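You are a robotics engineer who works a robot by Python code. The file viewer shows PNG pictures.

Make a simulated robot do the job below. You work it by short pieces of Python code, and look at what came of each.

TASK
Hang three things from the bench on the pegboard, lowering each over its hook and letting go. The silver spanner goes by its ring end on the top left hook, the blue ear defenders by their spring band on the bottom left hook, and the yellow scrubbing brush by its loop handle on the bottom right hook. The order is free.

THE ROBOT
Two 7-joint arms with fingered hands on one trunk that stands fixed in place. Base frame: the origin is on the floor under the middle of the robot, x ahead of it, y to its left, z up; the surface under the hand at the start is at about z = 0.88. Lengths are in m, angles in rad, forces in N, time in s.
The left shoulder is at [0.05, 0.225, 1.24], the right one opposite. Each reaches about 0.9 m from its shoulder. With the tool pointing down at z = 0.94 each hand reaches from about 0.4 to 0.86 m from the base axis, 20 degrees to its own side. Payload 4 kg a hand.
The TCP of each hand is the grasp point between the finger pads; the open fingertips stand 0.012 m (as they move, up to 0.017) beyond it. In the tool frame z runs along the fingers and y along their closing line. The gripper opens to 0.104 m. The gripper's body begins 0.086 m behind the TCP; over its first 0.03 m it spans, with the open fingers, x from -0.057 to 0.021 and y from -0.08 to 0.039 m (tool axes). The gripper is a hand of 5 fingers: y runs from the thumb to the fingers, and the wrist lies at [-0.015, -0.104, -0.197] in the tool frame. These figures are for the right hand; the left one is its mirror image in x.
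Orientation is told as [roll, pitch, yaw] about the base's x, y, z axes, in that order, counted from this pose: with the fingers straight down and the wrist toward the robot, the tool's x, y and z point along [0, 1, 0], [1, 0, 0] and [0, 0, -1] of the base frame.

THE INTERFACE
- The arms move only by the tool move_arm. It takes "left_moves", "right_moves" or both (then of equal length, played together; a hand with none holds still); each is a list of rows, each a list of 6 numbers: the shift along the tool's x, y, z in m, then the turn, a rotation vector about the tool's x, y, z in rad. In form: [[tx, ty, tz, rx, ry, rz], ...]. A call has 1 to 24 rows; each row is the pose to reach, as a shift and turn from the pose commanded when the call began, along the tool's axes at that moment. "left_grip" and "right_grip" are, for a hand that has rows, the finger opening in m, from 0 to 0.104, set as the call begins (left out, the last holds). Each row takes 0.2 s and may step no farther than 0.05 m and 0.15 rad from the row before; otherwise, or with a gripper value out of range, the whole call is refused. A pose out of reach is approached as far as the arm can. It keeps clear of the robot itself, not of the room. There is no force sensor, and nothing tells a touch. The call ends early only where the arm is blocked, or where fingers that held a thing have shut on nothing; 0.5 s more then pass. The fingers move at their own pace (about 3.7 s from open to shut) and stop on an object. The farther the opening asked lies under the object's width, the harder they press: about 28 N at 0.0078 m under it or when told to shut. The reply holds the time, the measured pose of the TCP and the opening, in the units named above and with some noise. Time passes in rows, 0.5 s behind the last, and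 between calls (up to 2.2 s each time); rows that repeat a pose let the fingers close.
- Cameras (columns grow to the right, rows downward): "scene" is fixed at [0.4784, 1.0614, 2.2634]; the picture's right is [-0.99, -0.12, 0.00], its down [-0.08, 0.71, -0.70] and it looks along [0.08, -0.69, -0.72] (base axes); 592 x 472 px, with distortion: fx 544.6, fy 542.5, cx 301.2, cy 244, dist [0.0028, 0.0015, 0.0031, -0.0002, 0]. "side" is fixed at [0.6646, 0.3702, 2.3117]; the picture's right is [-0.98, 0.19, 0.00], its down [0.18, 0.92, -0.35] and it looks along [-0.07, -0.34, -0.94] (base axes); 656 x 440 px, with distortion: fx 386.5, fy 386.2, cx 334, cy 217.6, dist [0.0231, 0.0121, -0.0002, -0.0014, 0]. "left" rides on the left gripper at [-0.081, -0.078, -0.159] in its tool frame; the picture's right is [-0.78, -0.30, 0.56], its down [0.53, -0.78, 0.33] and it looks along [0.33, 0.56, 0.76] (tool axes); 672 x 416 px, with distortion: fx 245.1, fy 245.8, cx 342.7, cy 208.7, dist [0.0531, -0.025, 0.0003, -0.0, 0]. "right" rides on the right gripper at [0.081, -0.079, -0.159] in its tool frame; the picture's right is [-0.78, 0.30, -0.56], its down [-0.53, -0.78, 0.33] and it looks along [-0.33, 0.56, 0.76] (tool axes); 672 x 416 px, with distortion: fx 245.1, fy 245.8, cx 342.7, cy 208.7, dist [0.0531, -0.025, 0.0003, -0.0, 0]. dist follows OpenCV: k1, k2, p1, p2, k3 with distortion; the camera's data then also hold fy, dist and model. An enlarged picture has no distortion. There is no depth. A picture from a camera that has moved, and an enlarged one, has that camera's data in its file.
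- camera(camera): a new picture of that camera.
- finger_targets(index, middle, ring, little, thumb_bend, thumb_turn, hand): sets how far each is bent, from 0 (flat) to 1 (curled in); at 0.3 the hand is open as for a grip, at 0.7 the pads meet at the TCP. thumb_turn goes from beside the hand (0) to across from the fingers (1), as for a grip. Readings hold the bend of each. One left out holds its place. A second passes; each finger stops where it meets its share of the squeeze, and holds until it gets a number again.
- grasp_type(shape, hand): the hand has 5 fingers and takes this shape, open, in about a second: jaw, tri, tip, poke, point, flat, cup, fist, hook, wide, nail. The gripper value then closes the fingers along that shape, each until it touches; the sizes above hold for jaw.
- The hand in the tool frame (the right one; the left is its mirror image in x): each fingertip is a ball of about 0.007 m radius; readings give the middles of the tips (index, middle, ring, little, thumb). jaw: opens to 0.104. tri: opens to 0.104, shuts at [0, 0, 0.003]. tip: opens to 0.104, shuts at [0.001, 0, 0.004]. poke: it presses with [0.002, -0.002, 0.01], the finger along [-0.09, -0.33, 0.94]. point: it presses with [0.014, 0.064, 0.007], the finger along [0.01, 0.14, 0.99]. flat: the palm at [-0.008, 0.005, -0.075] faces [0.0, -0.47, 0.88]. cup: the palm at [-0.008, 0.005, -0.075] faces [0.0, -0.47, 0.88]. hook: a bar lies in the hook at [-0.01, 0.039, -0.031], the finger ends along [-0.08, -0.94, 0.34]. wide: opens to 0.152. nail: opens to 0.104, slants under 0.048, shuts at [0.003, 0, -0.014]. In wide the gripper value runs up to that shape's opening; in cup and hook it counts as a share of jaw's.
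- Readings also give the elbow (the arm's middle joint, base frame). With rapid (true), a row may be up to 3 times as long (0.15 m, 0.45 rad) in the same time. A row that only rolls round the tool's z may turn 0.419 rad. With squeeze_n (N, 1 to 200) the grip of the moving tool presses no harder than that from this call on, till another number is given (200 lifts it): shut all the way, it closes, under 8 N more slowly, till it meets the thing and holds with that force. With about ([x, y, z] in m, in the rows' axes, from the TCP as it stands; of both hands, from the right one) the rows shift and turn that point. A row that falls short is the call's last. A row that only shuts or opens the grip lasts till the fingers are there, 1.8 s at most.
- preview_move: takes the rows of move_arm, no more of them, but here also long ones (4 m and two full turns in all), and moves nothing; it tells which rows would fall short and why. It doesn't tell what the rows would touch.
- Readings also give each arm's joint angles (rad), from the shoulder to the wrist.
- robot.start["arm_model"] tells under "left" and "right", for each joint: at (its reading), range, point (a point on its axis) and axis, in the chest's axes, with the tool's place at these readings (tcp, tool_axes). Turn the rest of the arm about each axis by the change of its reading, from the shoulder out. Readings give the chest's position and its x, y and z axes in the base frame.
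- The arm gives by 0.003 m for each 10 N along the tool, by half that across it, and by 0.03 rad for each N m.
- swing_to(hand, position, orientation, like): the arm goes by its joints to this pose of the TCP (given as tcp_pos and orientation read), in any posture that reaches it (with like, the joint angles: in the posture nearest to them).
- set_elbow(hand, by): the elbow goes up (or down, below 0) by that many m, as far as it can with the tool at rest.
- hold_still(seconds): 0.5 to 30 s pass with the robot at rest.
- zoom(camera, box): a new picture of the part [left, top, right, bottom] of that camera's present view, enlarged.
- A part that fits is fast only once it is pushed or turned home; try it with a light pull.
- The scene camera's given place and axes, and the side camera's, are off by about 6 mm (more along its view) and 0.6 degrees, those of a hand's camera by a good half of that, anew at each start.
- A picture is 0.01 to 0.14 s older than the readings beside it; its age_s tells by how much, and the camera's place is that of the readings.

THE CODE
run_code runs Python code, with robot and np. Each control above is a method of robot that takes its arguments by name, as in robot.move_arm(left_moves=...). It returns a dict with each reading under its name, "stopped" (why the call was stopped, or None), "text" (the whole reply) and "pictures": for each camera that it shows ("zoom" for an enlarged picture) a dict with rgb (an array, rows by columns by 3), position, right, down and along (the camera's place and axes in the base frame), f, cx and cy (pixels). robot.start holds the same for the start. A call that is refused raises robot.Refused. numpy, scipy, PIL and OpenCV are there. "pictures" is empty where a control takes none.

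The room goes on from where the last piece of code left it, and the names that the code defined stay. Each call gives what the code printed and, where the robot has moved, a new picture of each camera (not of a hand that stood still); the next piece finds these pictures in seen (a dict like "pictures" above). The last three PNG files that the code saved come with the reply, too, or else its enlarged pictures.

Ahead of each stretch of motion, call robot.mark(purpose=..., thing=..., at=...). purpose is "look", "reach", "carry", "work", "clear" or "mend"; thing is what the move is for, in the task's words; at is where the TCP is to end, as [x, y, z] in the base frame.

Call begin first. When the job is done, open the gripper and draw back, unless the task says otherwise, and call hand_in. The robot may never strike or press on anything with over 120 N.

Request:
begin()

```text
The code runs in /workdir/runs/start0.
t: 0.0
left_tcp_pos: [0.3789, 0.2636, 1.6358]
left_orientation: [0.001, -0.001, 0.158]
left_finger_gap: 0.1037
left_shape: jaw
left_bend: [0.3, 0.3, 0.3, 0.3, 0.3, 0.97]
left_fingertips: [[-0.0068, 0.0583, 0.0029], [0.0116, 0.0587, 0.0034], [0.0275, 0.0595, -0.0001], [0.0435, 0.0563, -0.0184], [0.0006, -0.0591, 0.003]]
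left_joint angles: [2.916, 0.454, -1.908, 0.859, 1.96, -2.011, 0.483]
left_elbow: [0.1266, 0.3663, 1.5547]
right_tcp_pos: [0.376, -0.1083, 1.6357]
right_orientation: [-0.002, -0.002, 0.16]
right_finger_gap: 0.1038
right_shape: jaw
right_bend: [0.3, 0.3, 0.3, 0.3, 0.3, 0.97]
right_fingertips: [[0.0054, 0.0578, 0.0023], [-0.0109, 0.059, 0.0043], [-0.0283, 0.0589, 0.0001], [-0.0429, 0.0569, -0.0195], [-0.0001, -0.06, 0.0014]]
right_joint angles: [2.756, 0.262, -1.508, 0.819, 1.929, -2.011, 0.553]
right_elbow: [0.1774, -0.2957, 1.5596]
chest position: [-0.0005, -0.0008, 1.2405]
chest axes: [[1.0, 0.0, 0.0], [0.0, 1.0, 0.0], [0.0, 0.0, 1.0]]
at 0 s; pictures: scene, right, left, side
```

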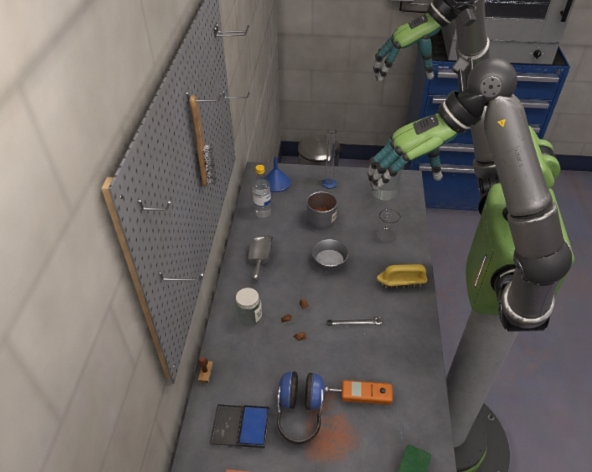

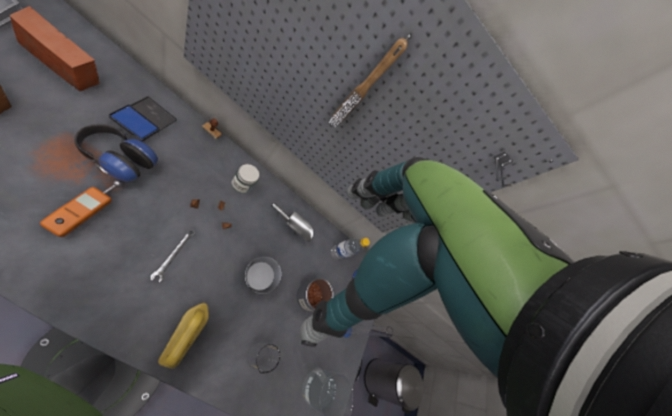

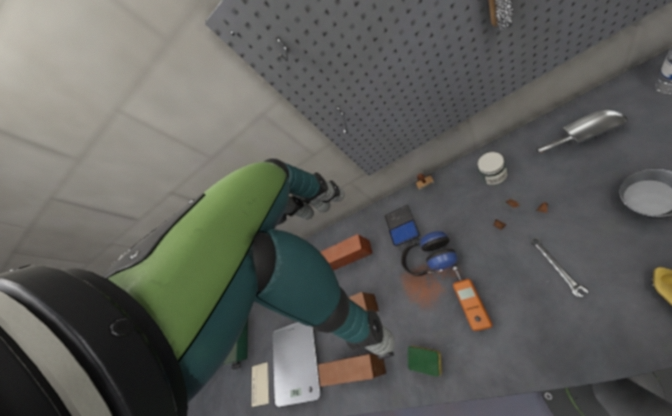

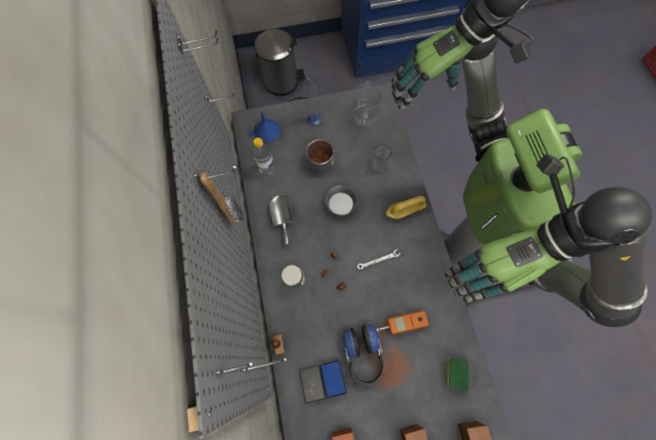

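```python
import json
print(robot.start.keys())
for k,v in robot.start.items():
    if k not in('pictures',): print(k, v)
for c,p in robot.start['pictures'].items():
    print(c,{k:(v if k!='rgb' else v.shape) for k,v in p.items()})
```

```text
dict_keys(['stopped', 'text', 't', 'left_tcp_pos', 'left_orientation', 'left_finger_gap', 'left_shape', 'left_bend', 'left_fingertips', 'left_joint angles', 'left_elbow', 'right_tcp_pos', 'right_orientation', 'right_finger_gap', 'right_shape', 'right_bend', 'right_fingertips', 'right_joint angles', 'right_elbow', 'chest position', 'chest axes', 'pictures', 'arm_model'])
stopped None
text t: 0.0
left_tcp_pos: [0.3789, 0.2636, 1.6358]
left_orientation: [0.001, -0.001, 0.158]
left_finger_gap: 0.1037
left_shape: jaw
left_bend: [0.3, 0.3, 0.3, 0.3, 0.3, 0.97]
left_fingertips: [[-0.0068, 0.0583, 0.0029], [0.0116, 0.0587, 0.0034], [0.0275, 0.0595, -0.0001], [0.0435, 0.0563, -0.0184], [0.0006, -0.0591, 0.003]]
left_joint angles: [2.916, 0.454, -1.908, 0.859, 1.96, -2.011, 0.483]
left_elbow: [0.1266, 0.3663, 1.5547]
right_tcp_pos: [0.376, -0.1083, 1.6357]
right_orientation: [-0.002, -0.002, 0.16]
right_finger_gap: 0.1038
right_shape: jaw
right_bend: [0.3, 0.3, 0.3, 0.3, 0.3, 0.97]
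right_fingertips: [[0.0054, 0.0578, 0.0023], [-0.0109, 0.059, 0.0043], [-0.0283, 0.0589, 0.0001], [-0.0429, 0.0569, -0.0195], [-0.0001, -0.06, 0.0014]]
right_joint angles: [2.756, 0.262, -1.508, 0.819, 1.929, -2.011, 0.553]
right_elbow: [0.1774, -0.2957, 1.5596]
chest position: [-0.0005, -0.0008, 1.2405]
chest axes: [[1.0, 0.0, 0.0], [0.0, 1.0, 0.0], [0.0, 0.0, 1.0]]
t 0.0
left_tcp_pos [0.3789, 0.2636, 1.6358]
left_orientation [0.001, -0.001, 0.158]
left_finger_gap 0.1037
left_shape jaw
left_bend [0.3, 0.3, 0.3, 0.3, 0.3, 0.97]
left_fingertips [[-0.0068, 0.0583, 0.0029], [0.0116, 0.0587, 0.0034], [0.0275, 0.0595, -0.0001], [0.0435, 0.0563, -0.0184], [0.0006, -0.0591, 0.003]]
left_joint angles [2.916, 0.454, -1.908, 0.859, 1.96, -2.011, 0.483]
left_elbow [0.1266, 0.3663, 1.5547]
right_tcp_pos [0.376, -0.1083, 1.6357]
right_orientation [-0.002, -0.002, 0.16]
right_finger_gap 0.1038
right_shape jaw
right_bend [0.3, 0.3, 0.3, 0.3, 0.3, 0.97]
right_fingertips [[0.0054, 0.0578, 0.0023], [-0.0109, 0.059, 0.0043], [-0.0283, 0.0589, 0.0001], [-0.0429, 0.0569, -0.0195], [-0.0001, -0.06, 0.0014]]
right_joint angles [2.756, 0.262, -1.508, 0.819, 1.929, -2.011, 0.553]
right_elbow [0.1774, -0.2957, 1.5596]
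chest position [-0.0005, -0.0008, 1.2405]
chest axes [[1.0, 0.0, 0.0], [0.0, 1.0, 0.0], [0.0, 0.0, 1.0]]
arm_model {'left': {'at': [2.91627, 0.45396, -1.90834, 0.858, 1.96018, -2.0101, 0.48381], 'range': [[-1.15192, 2.96706], [-0.40143, 2.56563], [-2.56563, 2.56563], [0.03491, 2.51327], [-2.86234, 2.86234], [-2.00713, 2.00713], [-3.00197, 3.00197]], 'point': [[0.05, 0.155, 0.0], [0.05, 0.225, 0.0], [0.0711, 0.271, 0.092], [0.1286, 0.3615, 0.3132], [0.1732, 0.3418, 0.4089], [0.2732, 0.2622, 0.5934], [0.3059, 0.2675, 0.5495]], 'axis': [[0.0, -1.0, 0.0], [-0.9747, 0.0, 0.2235], [-0.2008, -0.4386, -0.876], [0.8872, 0.2977, -0.3524], [-0.4455, 0.3547, -0.822], [-0.2261, -0.933, -0.28], [-0.5946, -0.0955, 0.7983]], 'slides': [False, False, False, False, False, False, False], 'tcp': [0.3788, 0.264, 0.3962], 'tool_axes': [[-0.1588, 0.9873, -0.0001], [0.9873, 0.1588, 0.0005], [0.0005, 0.0, -1.0]]}, 'right': {'at': [2.75622, 0.26215, -1.50814, 0.81786, 1.92824, -2.0101, 0.55397], 'range': [[-1.15192, 2.96706], [-0.40143, 2.56563], [-2.56563, 2.56563], [0.03491, 2.51327], [-2.86234, 2.86234], [-2.00713, 2.00713], [-3.00197, 3.00197]], 'point': [[0.05, -0.155, 0.0], [0.05, -0.225, 0.0], [0.0881, -0.2522, 0.094], [0.1779, -0.2964, 0.3185], [0.2119, -0.2578, 0.4129], [0.274, -0.1397, 0.5933], [0.3068, -0.1344, 0.5494]], 'axis': [[0.0, -1.0, 0.0], [0.9266, 0.0, -0.3759], [0.3631, -0.2591, 0.895], [-0.9309, -0.0605, 0.3602], [0.2768, 0.5263, 0.804], [0.5489, -0.7734, 0.3172], [0.5961, 0.0961, -0.7971]], 'slides': [False, False, False, False, False, False, False], 'tcp': [0.3752, -0.1082, 0.3963], 'tool_axes': [[-0.1585, 0.9874, 0.0005], [0.9874, 0.1585, 0.0025], [0.0024, 0.0009, -1.0]]}}
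scene {'position': array([0.4784, 1.0614, 2.2634]), 'right': array([-0.9933, -0.1158,  0.    ]), 'down': array([-0.0828,  0.7105, -0.6988]), 'along': array([ 0.0809, -0.6941, -0.7153]), 'f': 544.6, 'cx': 301.2, 'cy': 244.0, 'fy': 542.5, 'dist': array([ 0.0028,  0.0015,  0.0031, -0.0002,  0.    ]), 'model': 'radial', 'age_s': 0.091, 'rgb': (472, 592, 3)}
right {'position': array([ 0.2861, -0.0408,  1.7941]), 'right': array([ 0.4146, -0.7209,  0.5553]), 'down': array([-0.6817, -0.6503, -0.3352]), 'along': array([ 0.6027, -0.2396, -0.7611]), 'f': 245.1, 'cx': 342.7, 'cy': 208.7, 'fy': 245.8, 'dist': array([ 0.0531, -0.025 ,  0.0003, -0.    ,  0.    ]), 'model': 'radial', 'age_s': 0.042, 'rgb': (416, 672, 3)}
left {'position': array([0.3155, 0.1709, 1.7945]), 'right': array([-0.1685, -0.8133, -0.5569]), 'down': array([-0.8521,  0.4043, -0.3325]), 'along': array([ 0.4956,  0.4185, -0.7611]), 'f': 245.1, 'cx': 342.7, 'cy': 208.7, 'fy': 245.8, 'dist': array([ 0.0531, -0.025 ,  0.0003, -0.    ,  0.    ]), 'model': 'radial', 'age_s': 0.054, 'rgb': (416, 672, 3)}
side {'position': array([0.6646, 0.3702, 2.3117]), 'right': array([-0.9809,  0.1947,  0.    ]), 'down': array([ 0.1827,  0.9202, -0.3461]), 'along': array([-0.0674, -0.3395, -0.9382]), 'f': 386.5, 'cx': 334.0, 'cy': 217.6, 'fy': 386.2, 'dist': array([ 0.0231,  0.0121, -0.0002, -0.0014,  0.    ]), 'model': 'radial', 'age_s': 0.108, 'rgb': (440, 656, 3)}
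at 0 s; pictures: none, as the robot has not moved
```

```python
from PIL import Image, ImageDraw
import cv2
Z={}
def zoom(name,cam,box,save=True):
    r=robot.zoom(camera=cam,box=box)
    p=r['pictures']['zoom']; Z[name]=p
    if save: Image.fromarray(p['rgb']).save(name+'.png')
    return p
p=zoom('sp_side','side',[345,225,415,285]); print({k:(v if k!='rgb' else v.shape) for k,v in p.items()})
p=zoom('ed_side','side',[325,310,405,395])
p=zoom('br_side','side',[375,180,440,235])
```

```text
{'position': array([0.6646, 0.3702, 2.3117]), 'right': array([-0.9809,  0.1947,  0.    ]), 'down': array([ 0.1827,  0.9202, -0.3461]), 'along': array([-0.0674, -0.3395, -0.9382]), 'f': 2859.2, 'cx': -12.5, 'cy': -54.9, 'age_s': 0.108, 'rgb': (444, 656, 3)}
at 0 s; pictures: sp_side.png, ed_side.png, br_side.png
```

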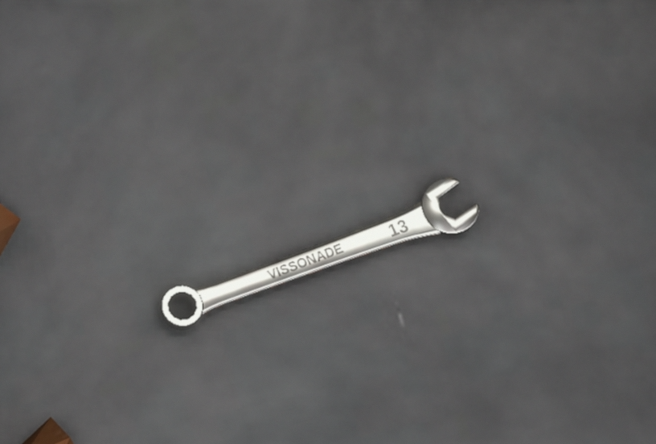

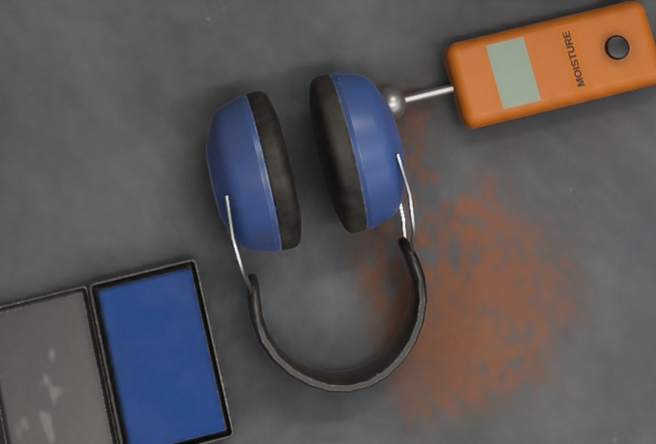

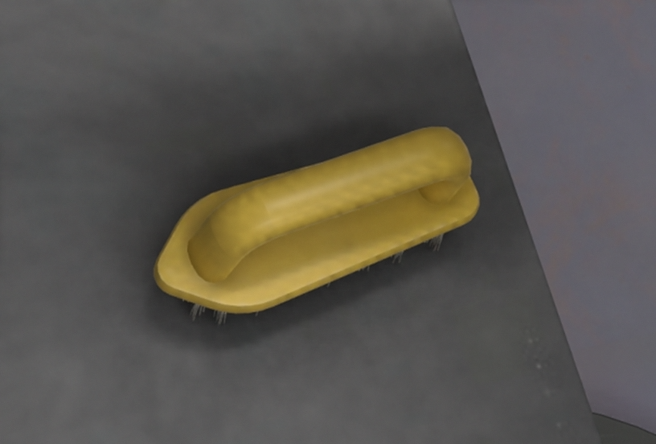

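```python
p=zoom('sp_scene','scene',[315,295,395,350])
p=zoom('ed_scene','scene',[255,360,355,455])
p=zoom('br_scene','scene',[368,250,438,305])
```

```text
at 0 s; pictures: sp_scene.png, ed_scene.png, br_scene.png
```

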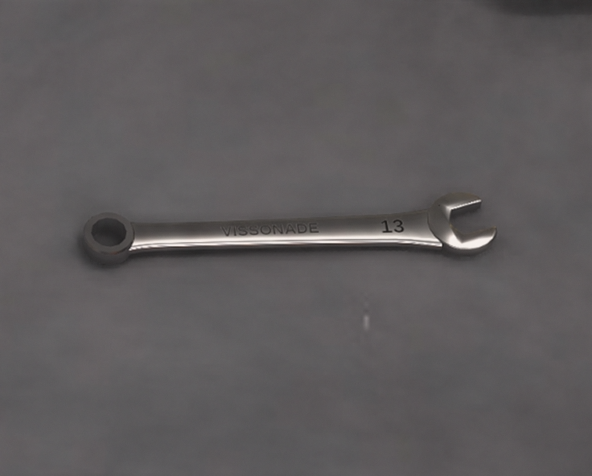

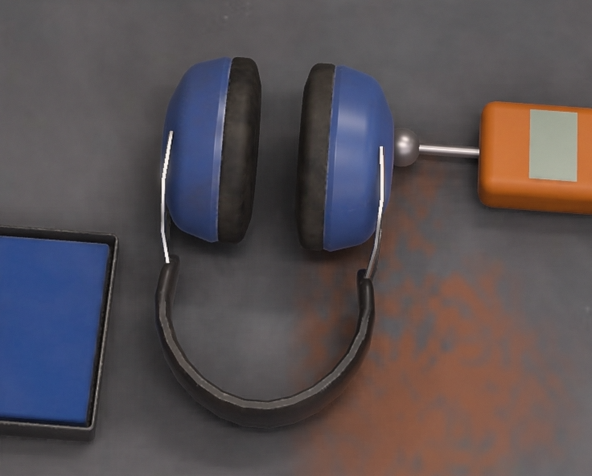

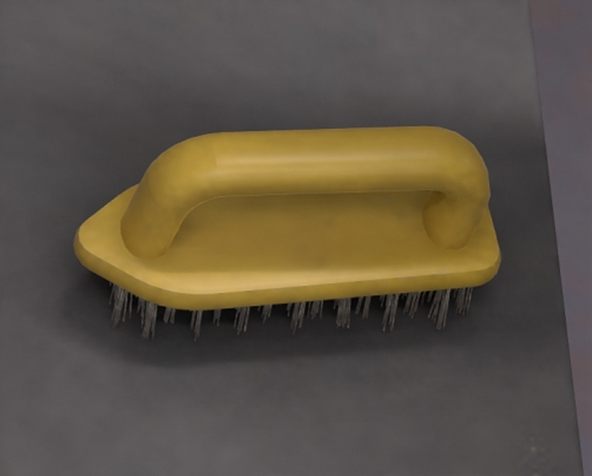

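```python
p=zoom('pb_scene','scene',[60,0,320,390])
p=zoom('pb_side','side',[130,0,330,440])
p=zoom('pb_left','left',[190,0,530,200])
```

```text
at 0 s; pictures: pb_scene.png, pb_side.png, pb_left.png
```

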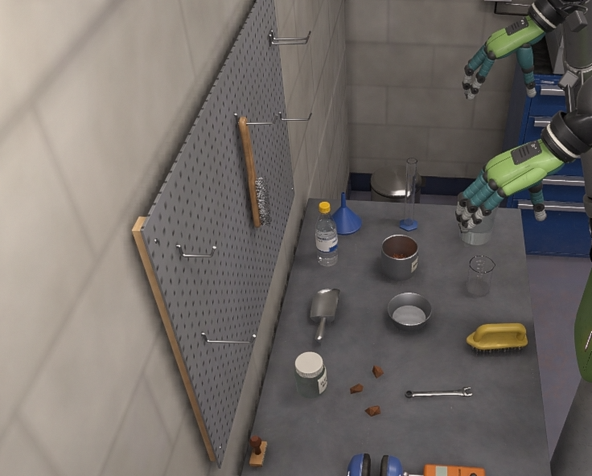

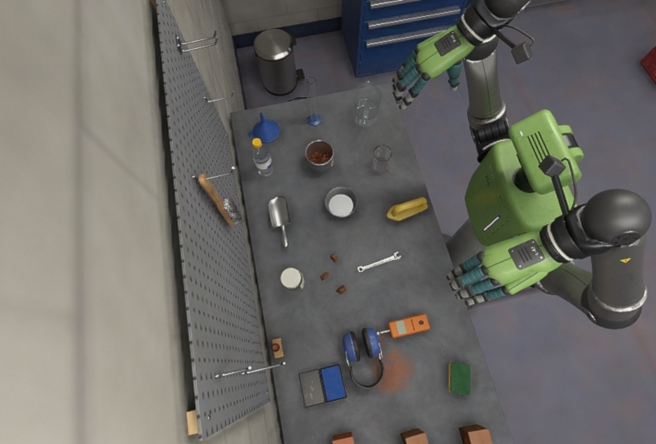

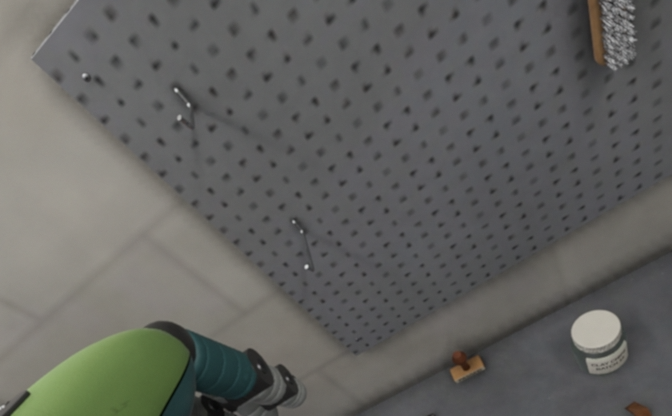

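```python
p=zoom('h1_scene','scene',[125,185,185,230])
p=zoom('h2_scene','scene',[150,255,215,300])
p=zoom('h12_side','side',[205,340,295,395])
```

```text
at 0 s; pictures: h1_scene.png, h2_scene.png, h12_side.png
```

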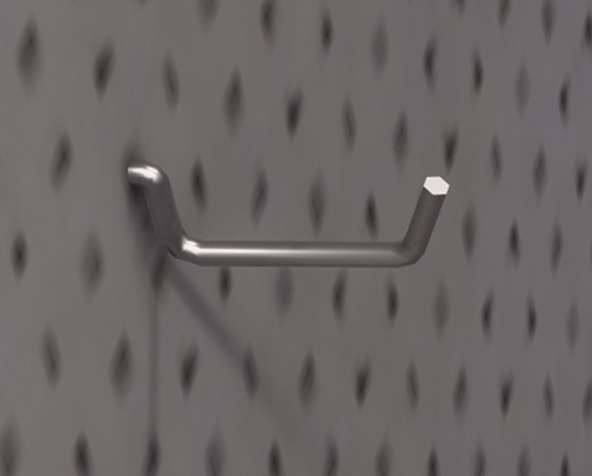

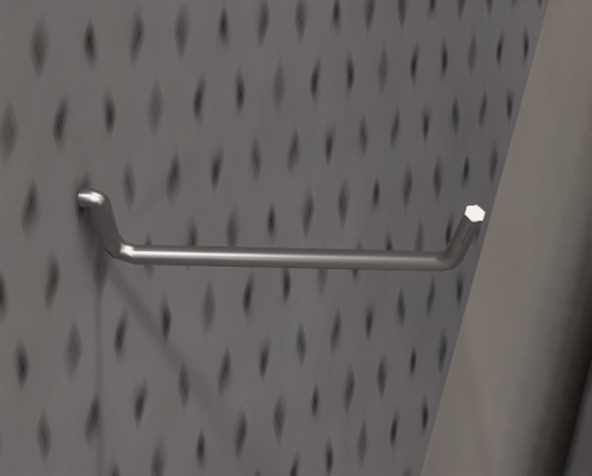

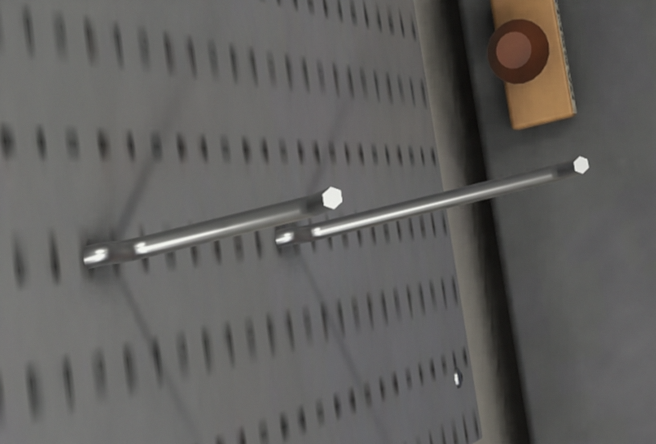

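```python
p=zoom('h3_scene','scene',[180,70,260,125])
p=zoom('h3_side','side',[190,75,255,120])
p=zoom('h3_right','right',[440,120,560,215])
```

```text
at 0 s; pictures: h3_scene.png, h3_side.png, h3_right.png
```

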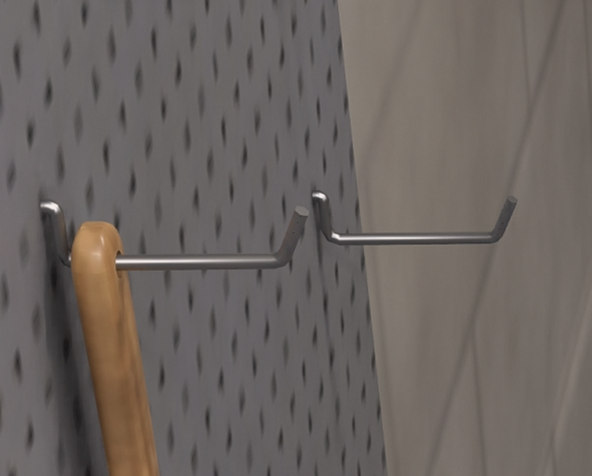

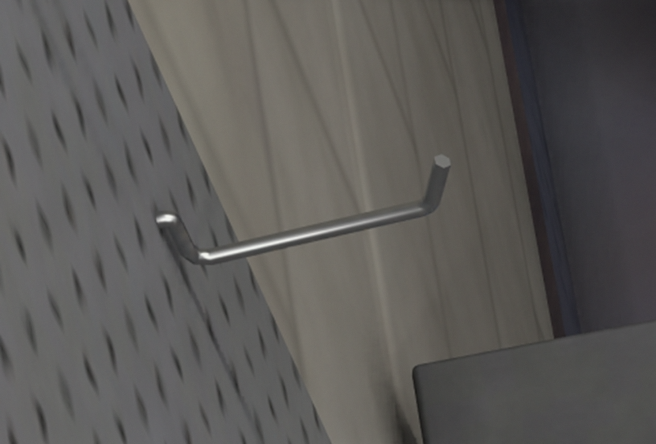

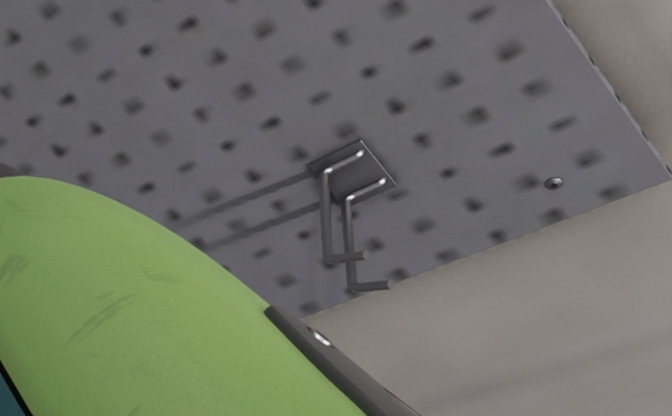

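```python
p=zoom('h1_left','left',[255,28,315,66])
p=zoom('h2_left','left',[312,102,372,140])
p=zoom('sp_left','left',[515,230,605,305])
```

```text
at 0 s; pictures: h1_left.png, h2_left.png, sp_left.png
```

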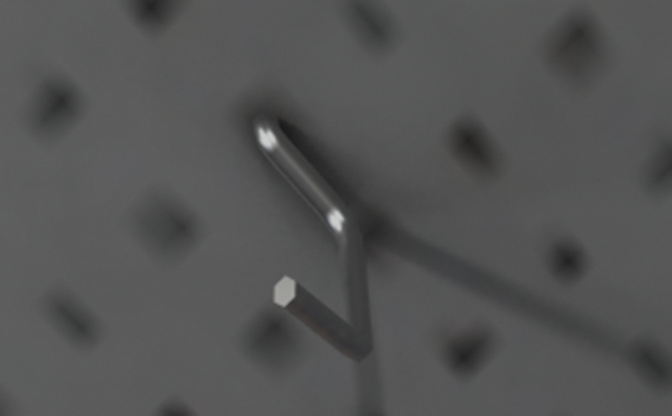

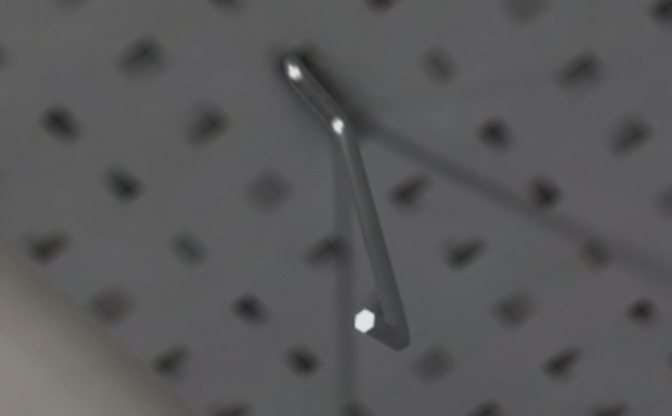

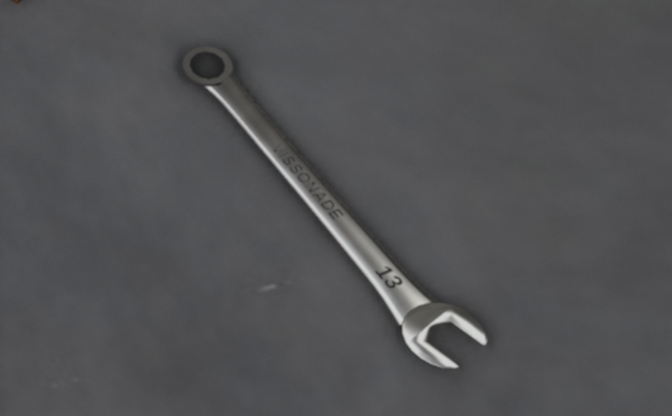

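```python
p=zoom('sp_right','right',[135,222,215,290])
p=zoom('ed_right','right',[65,115,170,190])
p=zoom('br_right','right',[140,295,230,375])
```

```text
at 0 s; pictures: sp_right.png, ed_right.png, br_right.png
```

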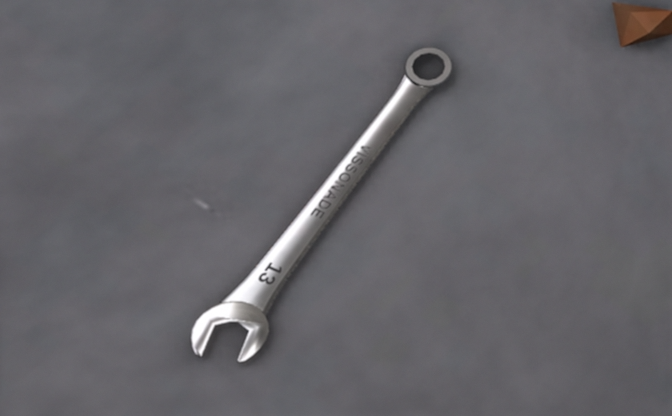

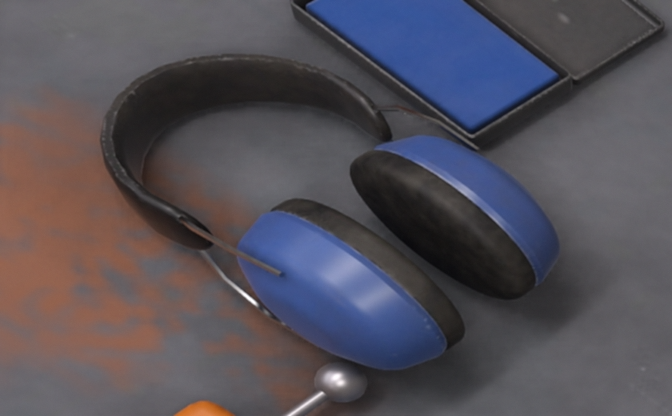

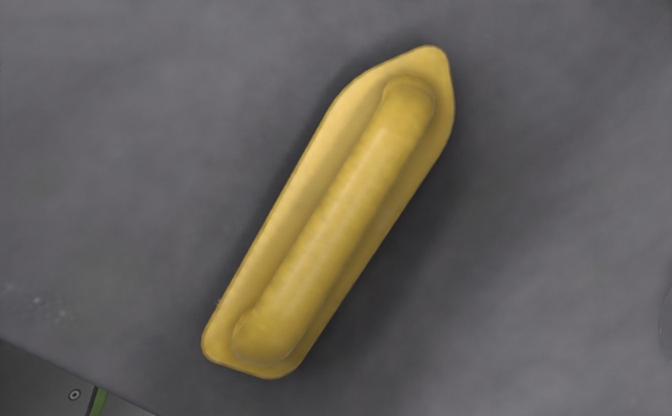

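```python
np.set_printoptions(precision=4,suppress=True,linewidth=160)
from scipy.spatial.transform import Rotation as Rot
from scipy.optimize import least_squares
def ray(p,u,v):
    if 'dist' in p and p.get('dist') is not None:
        K=np.array([[p['f'],0,p['cx']],[0,p.get('fy',p['f']),p['cy']],[0,0,1]])
        xy=cv2.undistortPoints(np.array([[[u,v]]],float),K,np.array(p['dist'],float))[0,0]
    else: xy=[(u-p['cx'])/p['f'],(v-p['cy'])/p.get('fy',p['f'])]
    d=np.array(p['right'])*xy[0]+np.array(p['down'])*xy[1]+np.array(p['along'])
    return np.array(p['position'],float),d/np.linalg.norm(d)
def proj(p,X):
    d=np.array(X,float)-p['position']; z=d@p['along']
    x=d@p['right']/z;y=d@p['down']/z
    if p.get('dist') is not None:
        k1,k2,p1,p2,k3=p['dist'];r2=x*x+y*y;s=1+k1*r2+k2*r2*r2+k3*r2**3
        x,y=x*s+2*p1*x*y+p2*(r2+2*x*x),y*s+p1*(r2+2*y*y)+2*p2*x*y
    return np.array([p['cx']+p['f']*x,p['cy']+p.get('fy',p['f'])*y]).T
def tri(obs,D=None,verbose=True):
    D=D or Z
    A=np.zeros((3,3));b=np.zeros(3);rs=[]
    for n,u,v in obs:
        o,d=ray(D[n],u,v);M=np.eye(3)-np.outer(d,d);A+=M;b+=M@o;rs.append((o,d))
    X=np.linalg.solve(A,b)
    res=[np.linalg.norm(np.cross(X-o,d)) for o,d in rs]
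    if verbose: print(X,'res mm',np.round(np.array(res)*1000,1))
    return X
def onz(n,u,v,z,D=None):
    D=D or Z
    o,d=ray(D[n],u,v);return o+d*(z-o[2])/d[2]
OBS={
'h1_tip':[('h1_scene',436,186),('h12_side',332,198),('h1_left',285,292)],
'h1_bend':[('h1_scene',412,254),('h1_left',361,350)],
'h1_root':[('h1_scene',181,252),('h1_left',351,230)],
'h2_tip':[('h2_scene',474,213),('h12_side',581,165),('h2_left',364,321)],
'h2_bend':[('h2_scene',449,262),('h2_left',401,342)],
'h2_root':[('h2_scene',118,253),('h2_left',345,132)],
'h3_tip':[('h3_scene',513,199),('h3_side',442,161)],
'h3_bend':[('h3_scene',496,238),('h3_side',429,208)],
'h3_root':[('h3_scene',331,239),('h3_side',197,259)],
'ring':[('sp_side',182,305),('sp_scene',108,233),('sp_left',207,64),('sp_right',428,66)],
'jaw1':[('sp_side',459,181),('sp_scene',481,199),('sp_left',487,339),('sp_right',242,360)],
'jaw2':[('sp_side',478,206),('sp_scene',496,229),('sp_left',457,366),('sp_right',198,354)],
}
for k,o in OBS.items(): print(k,end=' ');tri(o)
```

```text
h1_tip [0.8051 0.3447 1.6032] res mm [2.  3.1 2.2]
h1_bend [0.8132 0.3422 1.5847] res mm [1. 1.]
h1_root [0.8581 0.3438 1.582 ] res mm [1. 1.]
h2_tip [0.7699 0.343  1.4024] res mm [2.9 3.8 2.8]
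h2_bend [0.7784 0.3407 1.3836] res mm [1.8 1.8]
h2_root [0.8575 0.3434 1.3784] res mm [2.4 2.4]
h3_tip [ 0.8008 -0.3743  1.4185] res mm [1.1 1.1]
h3_bend [ 0.8089 -0.3736  1.4007] res mm [1.1 1.1]
h3_root [ 0.8773 -0.3727  1.3961] res mm [1.5 1.5]
ring [0.5053 0.0645 0.9051] res mm [4.1 2.  8.8 4.8]
jaw1 [0.3536 0.0276 0.9044] res mm [5.6 1.3 9.4 5.2]
jaw2 [0.3466 0.0426 0.9043] res mm [5.1 1.5 9.7 5.1]
at 0 s; pictures: none, as the robot has not moved
```

```python
S0=robot.start['pictures']
def zoom_at(name,cam,X,half,base=None,save=False):
    base=base or S0[cam]
    u,v=proj(base,X); H,W=base['rgb'].shape[:2]
    if not(0<u<W and 0<v<H): return None
    hw=half*W/H
    l=int(np.clip(u-hw,0,W-2*hw));t=int(np.clip(v-half,0,H-2*half))
    return zoom(name,cam,[l,t,int(l+2*hw),int(t+2*half)],save=save)
def rectify(p,O,ex,ey,n,m,res):
    jj,ii=np.meshgrid(np.arange(n)-n//2,np.arange(m)-m//2)
    X=np.array(O)+res*(jj[...,None]*np.array(ex)+ii[...,None]*np.array(ey))
    uv=proj(p,X.reshape(-1,3)).reshape(m,n,2).astype(np.float32)
    return cv2.remap(p['rgb'],uv[...,0],uv[...,1],cv2.INTER_LINEAR)
ims=[rectify(S0[c],[0.53,0.0,0.89],[0,-1,0],[-1,0,0],800,380,0.002) for c in ['scene','side','left','right']]
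Image.fromarray(np.vstack([np.hstack(ims[:2]),np.hstack(ims[2:])])).save('rect.png')
ims=[rectify(S0[c],[0.865,0.0,1.35],[0,-1,0],[0,0,-1],700,480,0.0015) for c in ['scene','side','left','right']]
Image.fromarray(np.vstack([np.hstack(ims[:2]),np.hstack(ims[2:])])).save('rect2.png')
```

```text
at 0 s; pictures: rect.png, rect2.png
```

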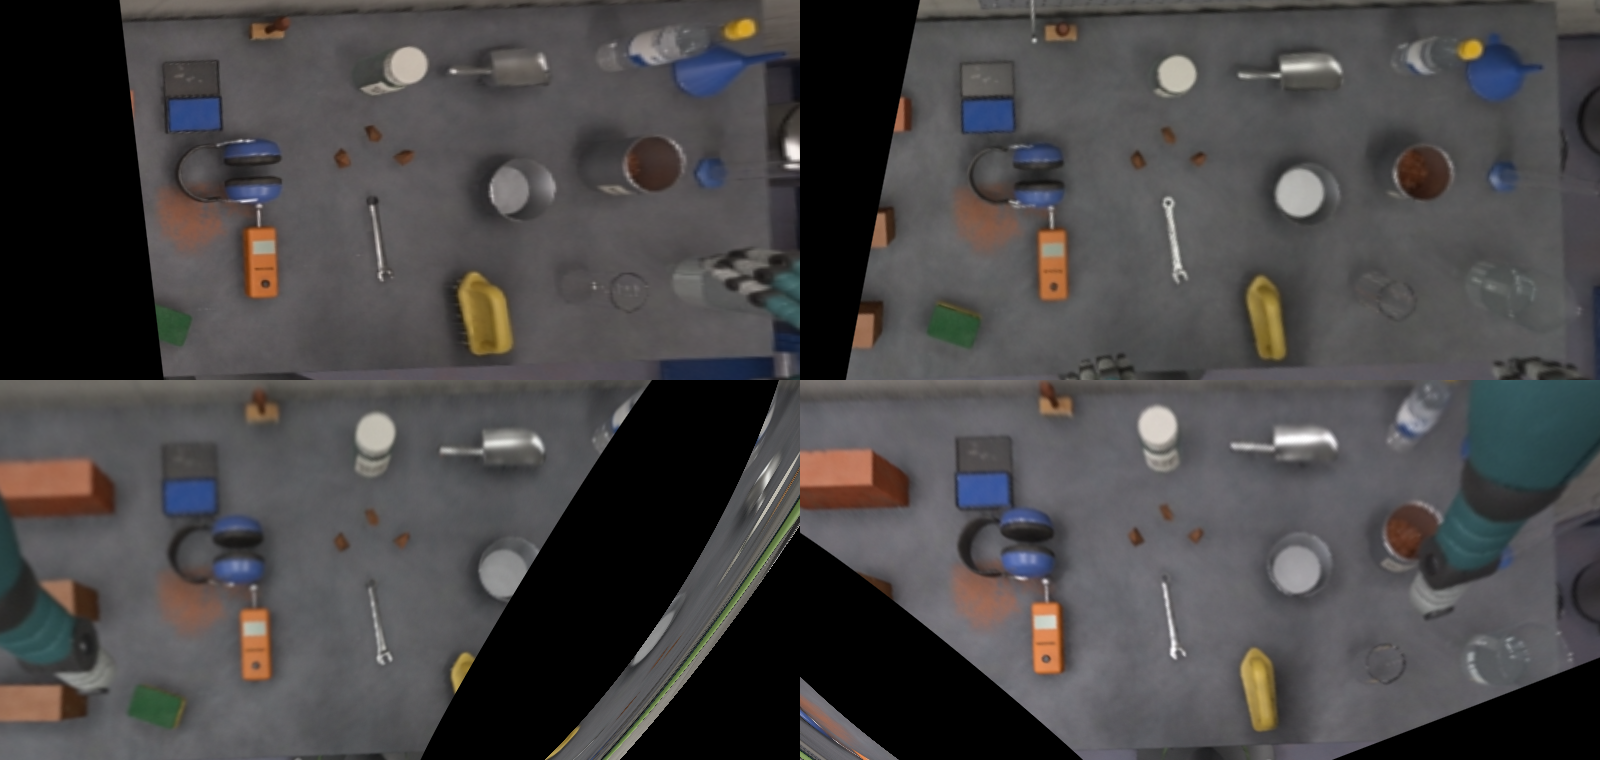

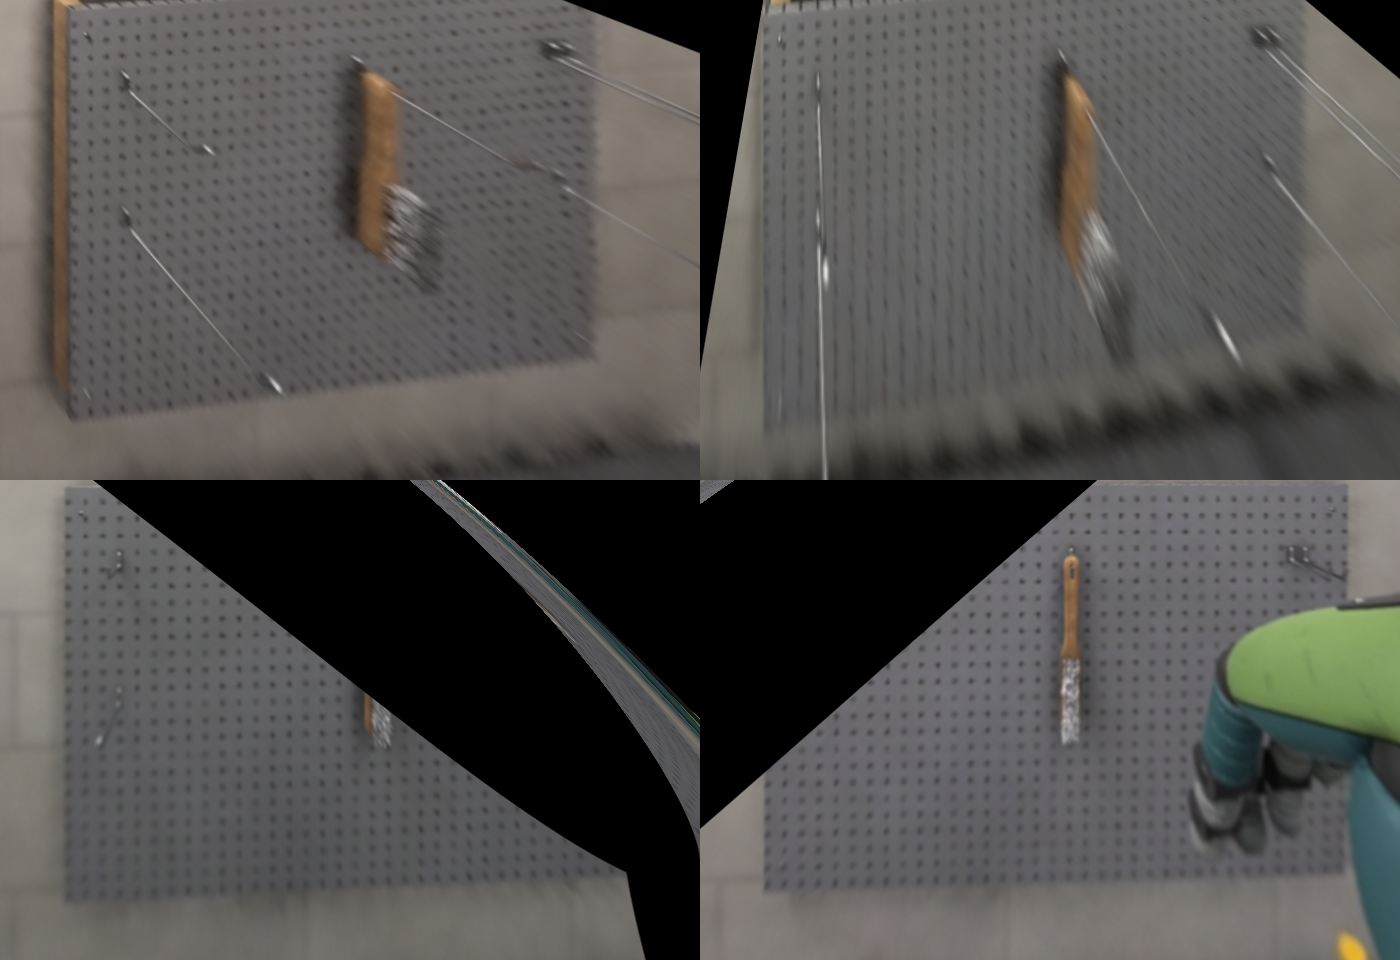

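```python
CAMS=['scene','side','left','right']
feats={'lcd':[0.415,0.278,0.92],'lid':[0.755,0.42,0.893],'stain':[0.46,0.42,0.89],'scratch':[0.40,0.10,0.89],'sponge':[0.26,0.49,0.915],'shard':[0.61,0.06,0.895],'spots':[0.2,-0.03,0.89],'cap':[0.80,-0.42,1.09],'jar':[0.75,0.055,0.98]}
rows=[]
for k,X in feats.items():
    row=[]
    for c in CAMS:
        dist=(np.array(X)-S0[c]['position'])@S0[c]['along']
        half=max(S0[c]['f']*0.075/dist,36)
        p=zoom_at(f'{k}_{c}',c,X,half)
        row.append(rectify(p,X,[0,-1,0],[-1,0,0],350,350,0.0004) if p else np.zeros((350,350,3),np.uint8))
    rows.append(np.hstack(row))
for i in range(3): Image.fromarray(np.vstack(rows[3*i:3*i+3])).save(f'm{i}.png')
```

```text
at 0 s; pictures: m0.png, m1.png, m2.png
```

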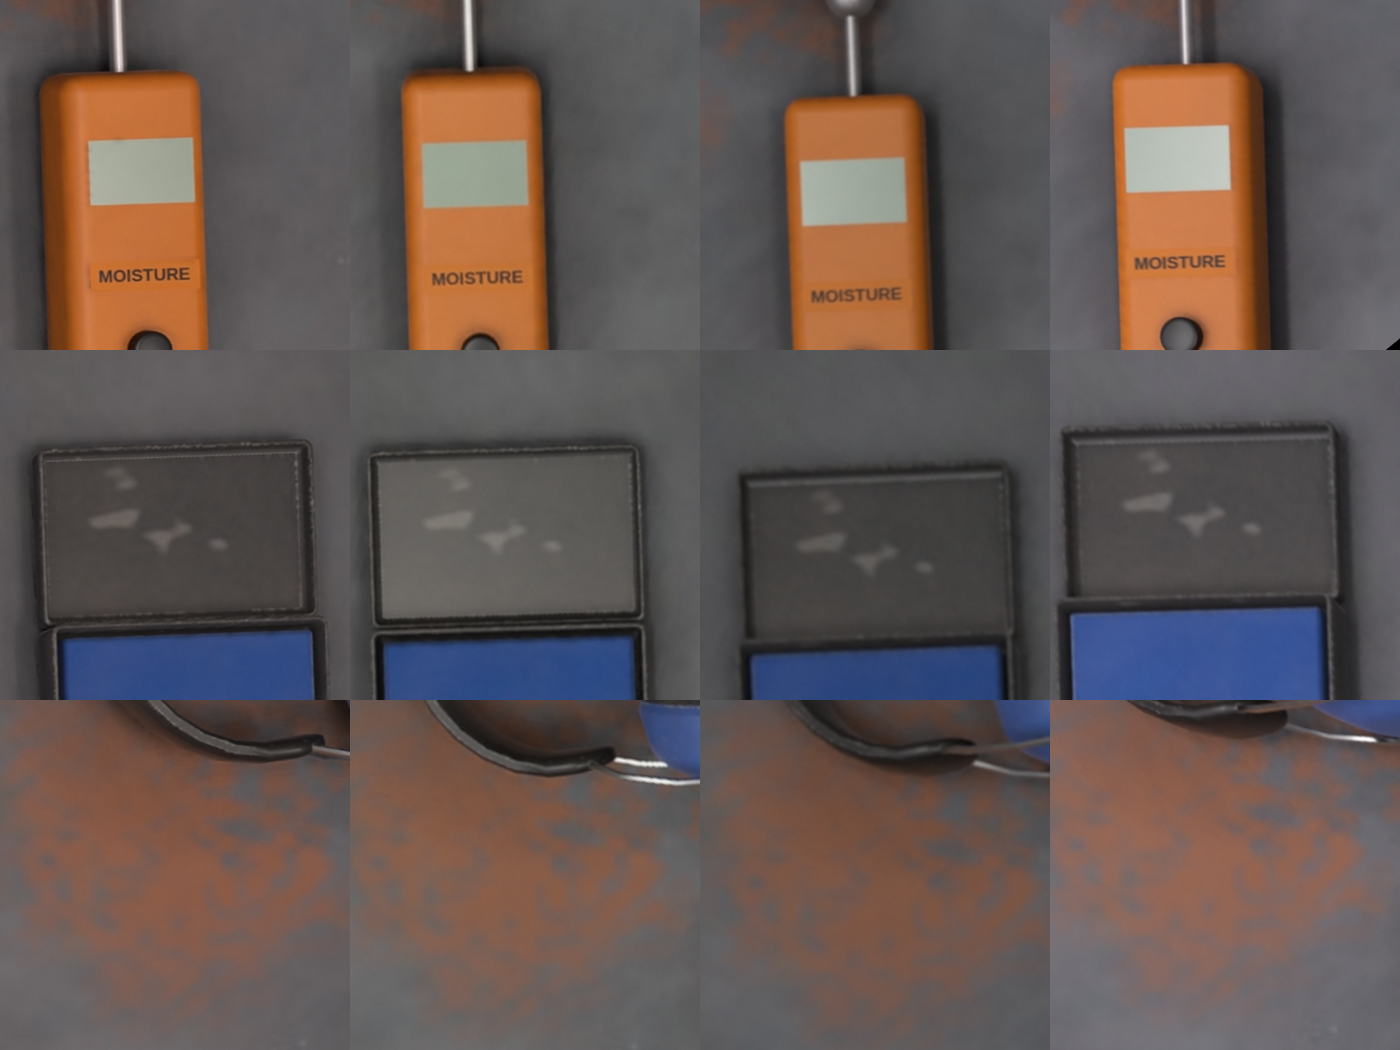

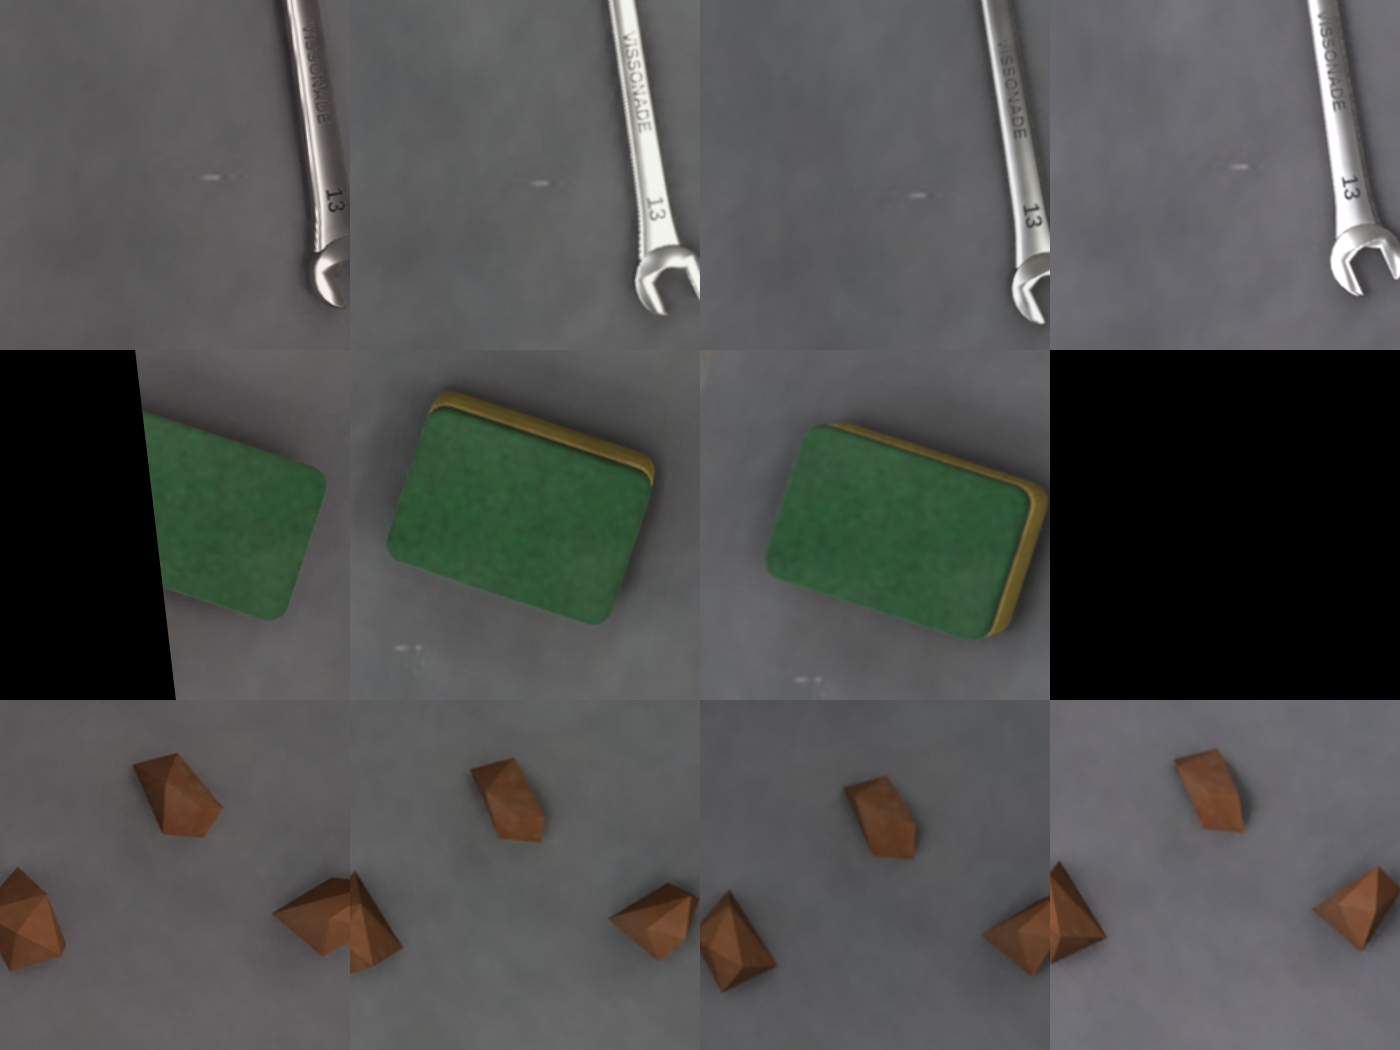

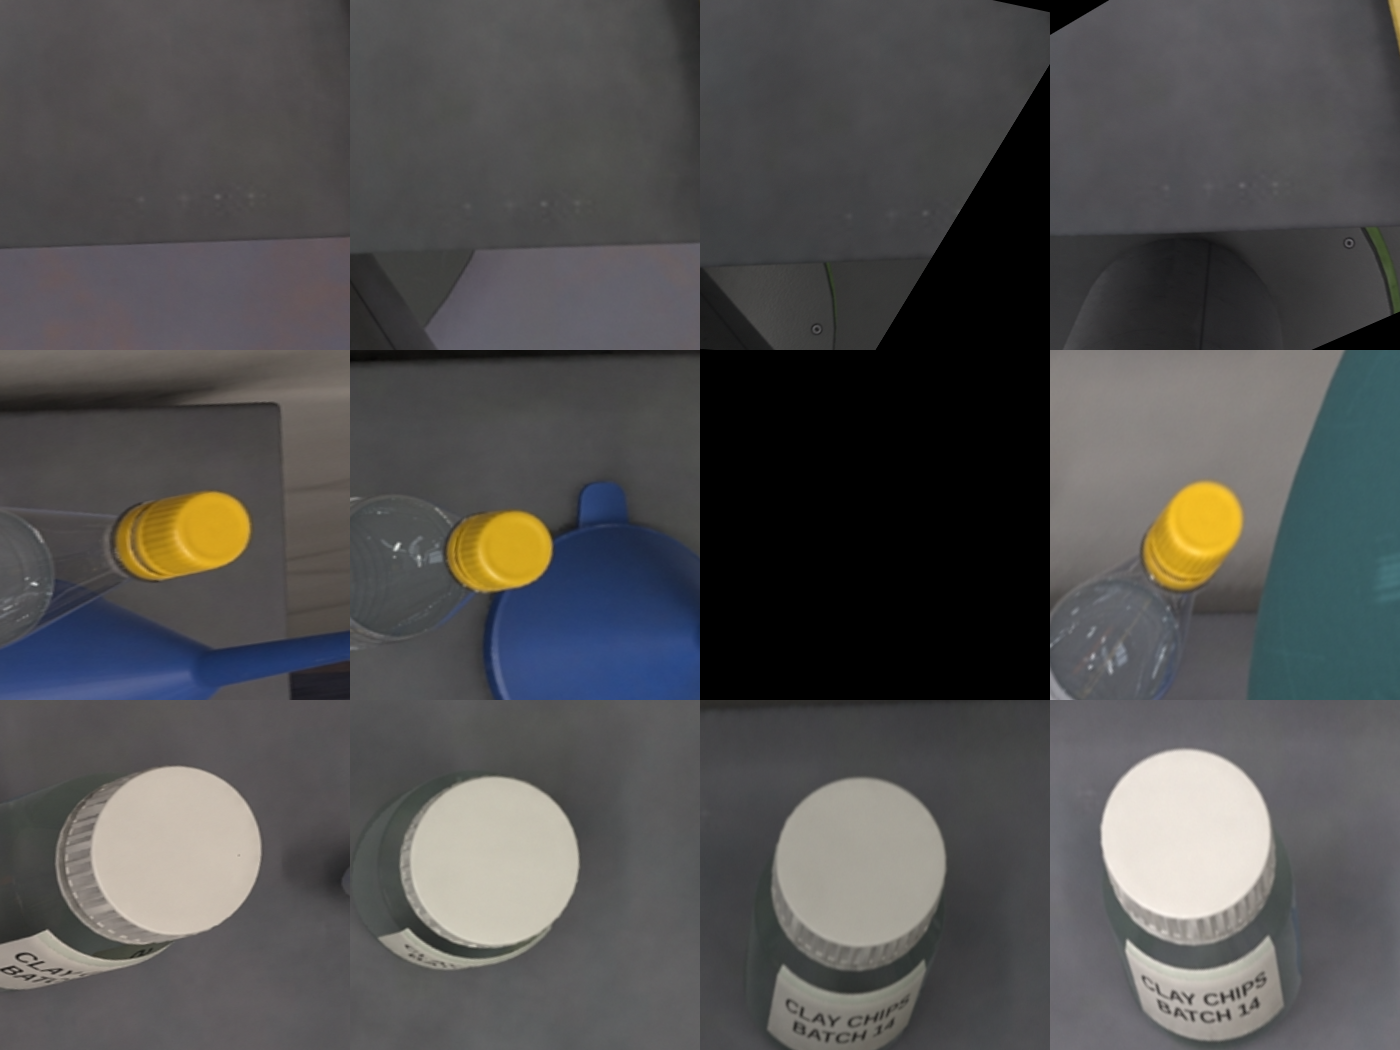

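```python
def crop_at(p,X,n=350):
    u,v=proj(p,X); u=int(round(u));v=int(round(v))
    im=np.pad(p['rgb'],((n,n),(n,n),(0,0)))
    p['org']=(u-n//2,v-n//2)
    return im[v+n-n//2:v+n+n//2,u+n-n//2:u+n+n//2]
feats2={'sTL':[0.862,0.402,1.66],'sBL':[0.862,0.402,1.10],'sTR':[0.885,-0.435,1.66],'sBR':[0.885,-0.435,1.10],'hm':[0.79,-0.03,1.60],'hd':[0.80,-0.375,1.60]}
rows=[]
for k,X in feats2.items():
    row=[]
    for c in CAMS:
        p=zoom_at(f'{k}_{c}',c,X,37)
        row.append(crop_at(p,X) if p else np.zeros((350,350,3),np.uint8))
    rows.append(np.hstack(row))
for i in range(2): Image.fromarray(np.vstack(rows[3*i:3*i+3])).save(f'm{i}.png')
a=zoom('lh_scene','scene',[350,90,490,200],False);b=zoom('lh_side','side',[435,215,575,315],False)
c=zoom('lh_left','left',[270,160,400,240],False);d=zoom('lt_left','left',[300,295,430,375],False)
def mosaic(ims,name,cols=2):
    H=max(i.shape[0] for i in ims);W=max(i.shape[1] for i in ims)
    H=max(H,500) if H>400 else H; W=700 if W>500 else W
    rws=(len(ims)+cols-1)//cols
    M=np.zeros((H*rws,W*cols,3),np.uint8)
    for k,i in enumerate(ims): M[k//cols*H:k//cols*H+i.shape[0],k%cols*W:k%cols*W+i.shape[1]]=i
    Image.fromarray(M).save(name+'.png')
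mosaic([x['rgb'] for x in (a,b,c,d)],'m2')
```

```text
at 0 s; pictures: m0.png, m1.png, m2.png
```

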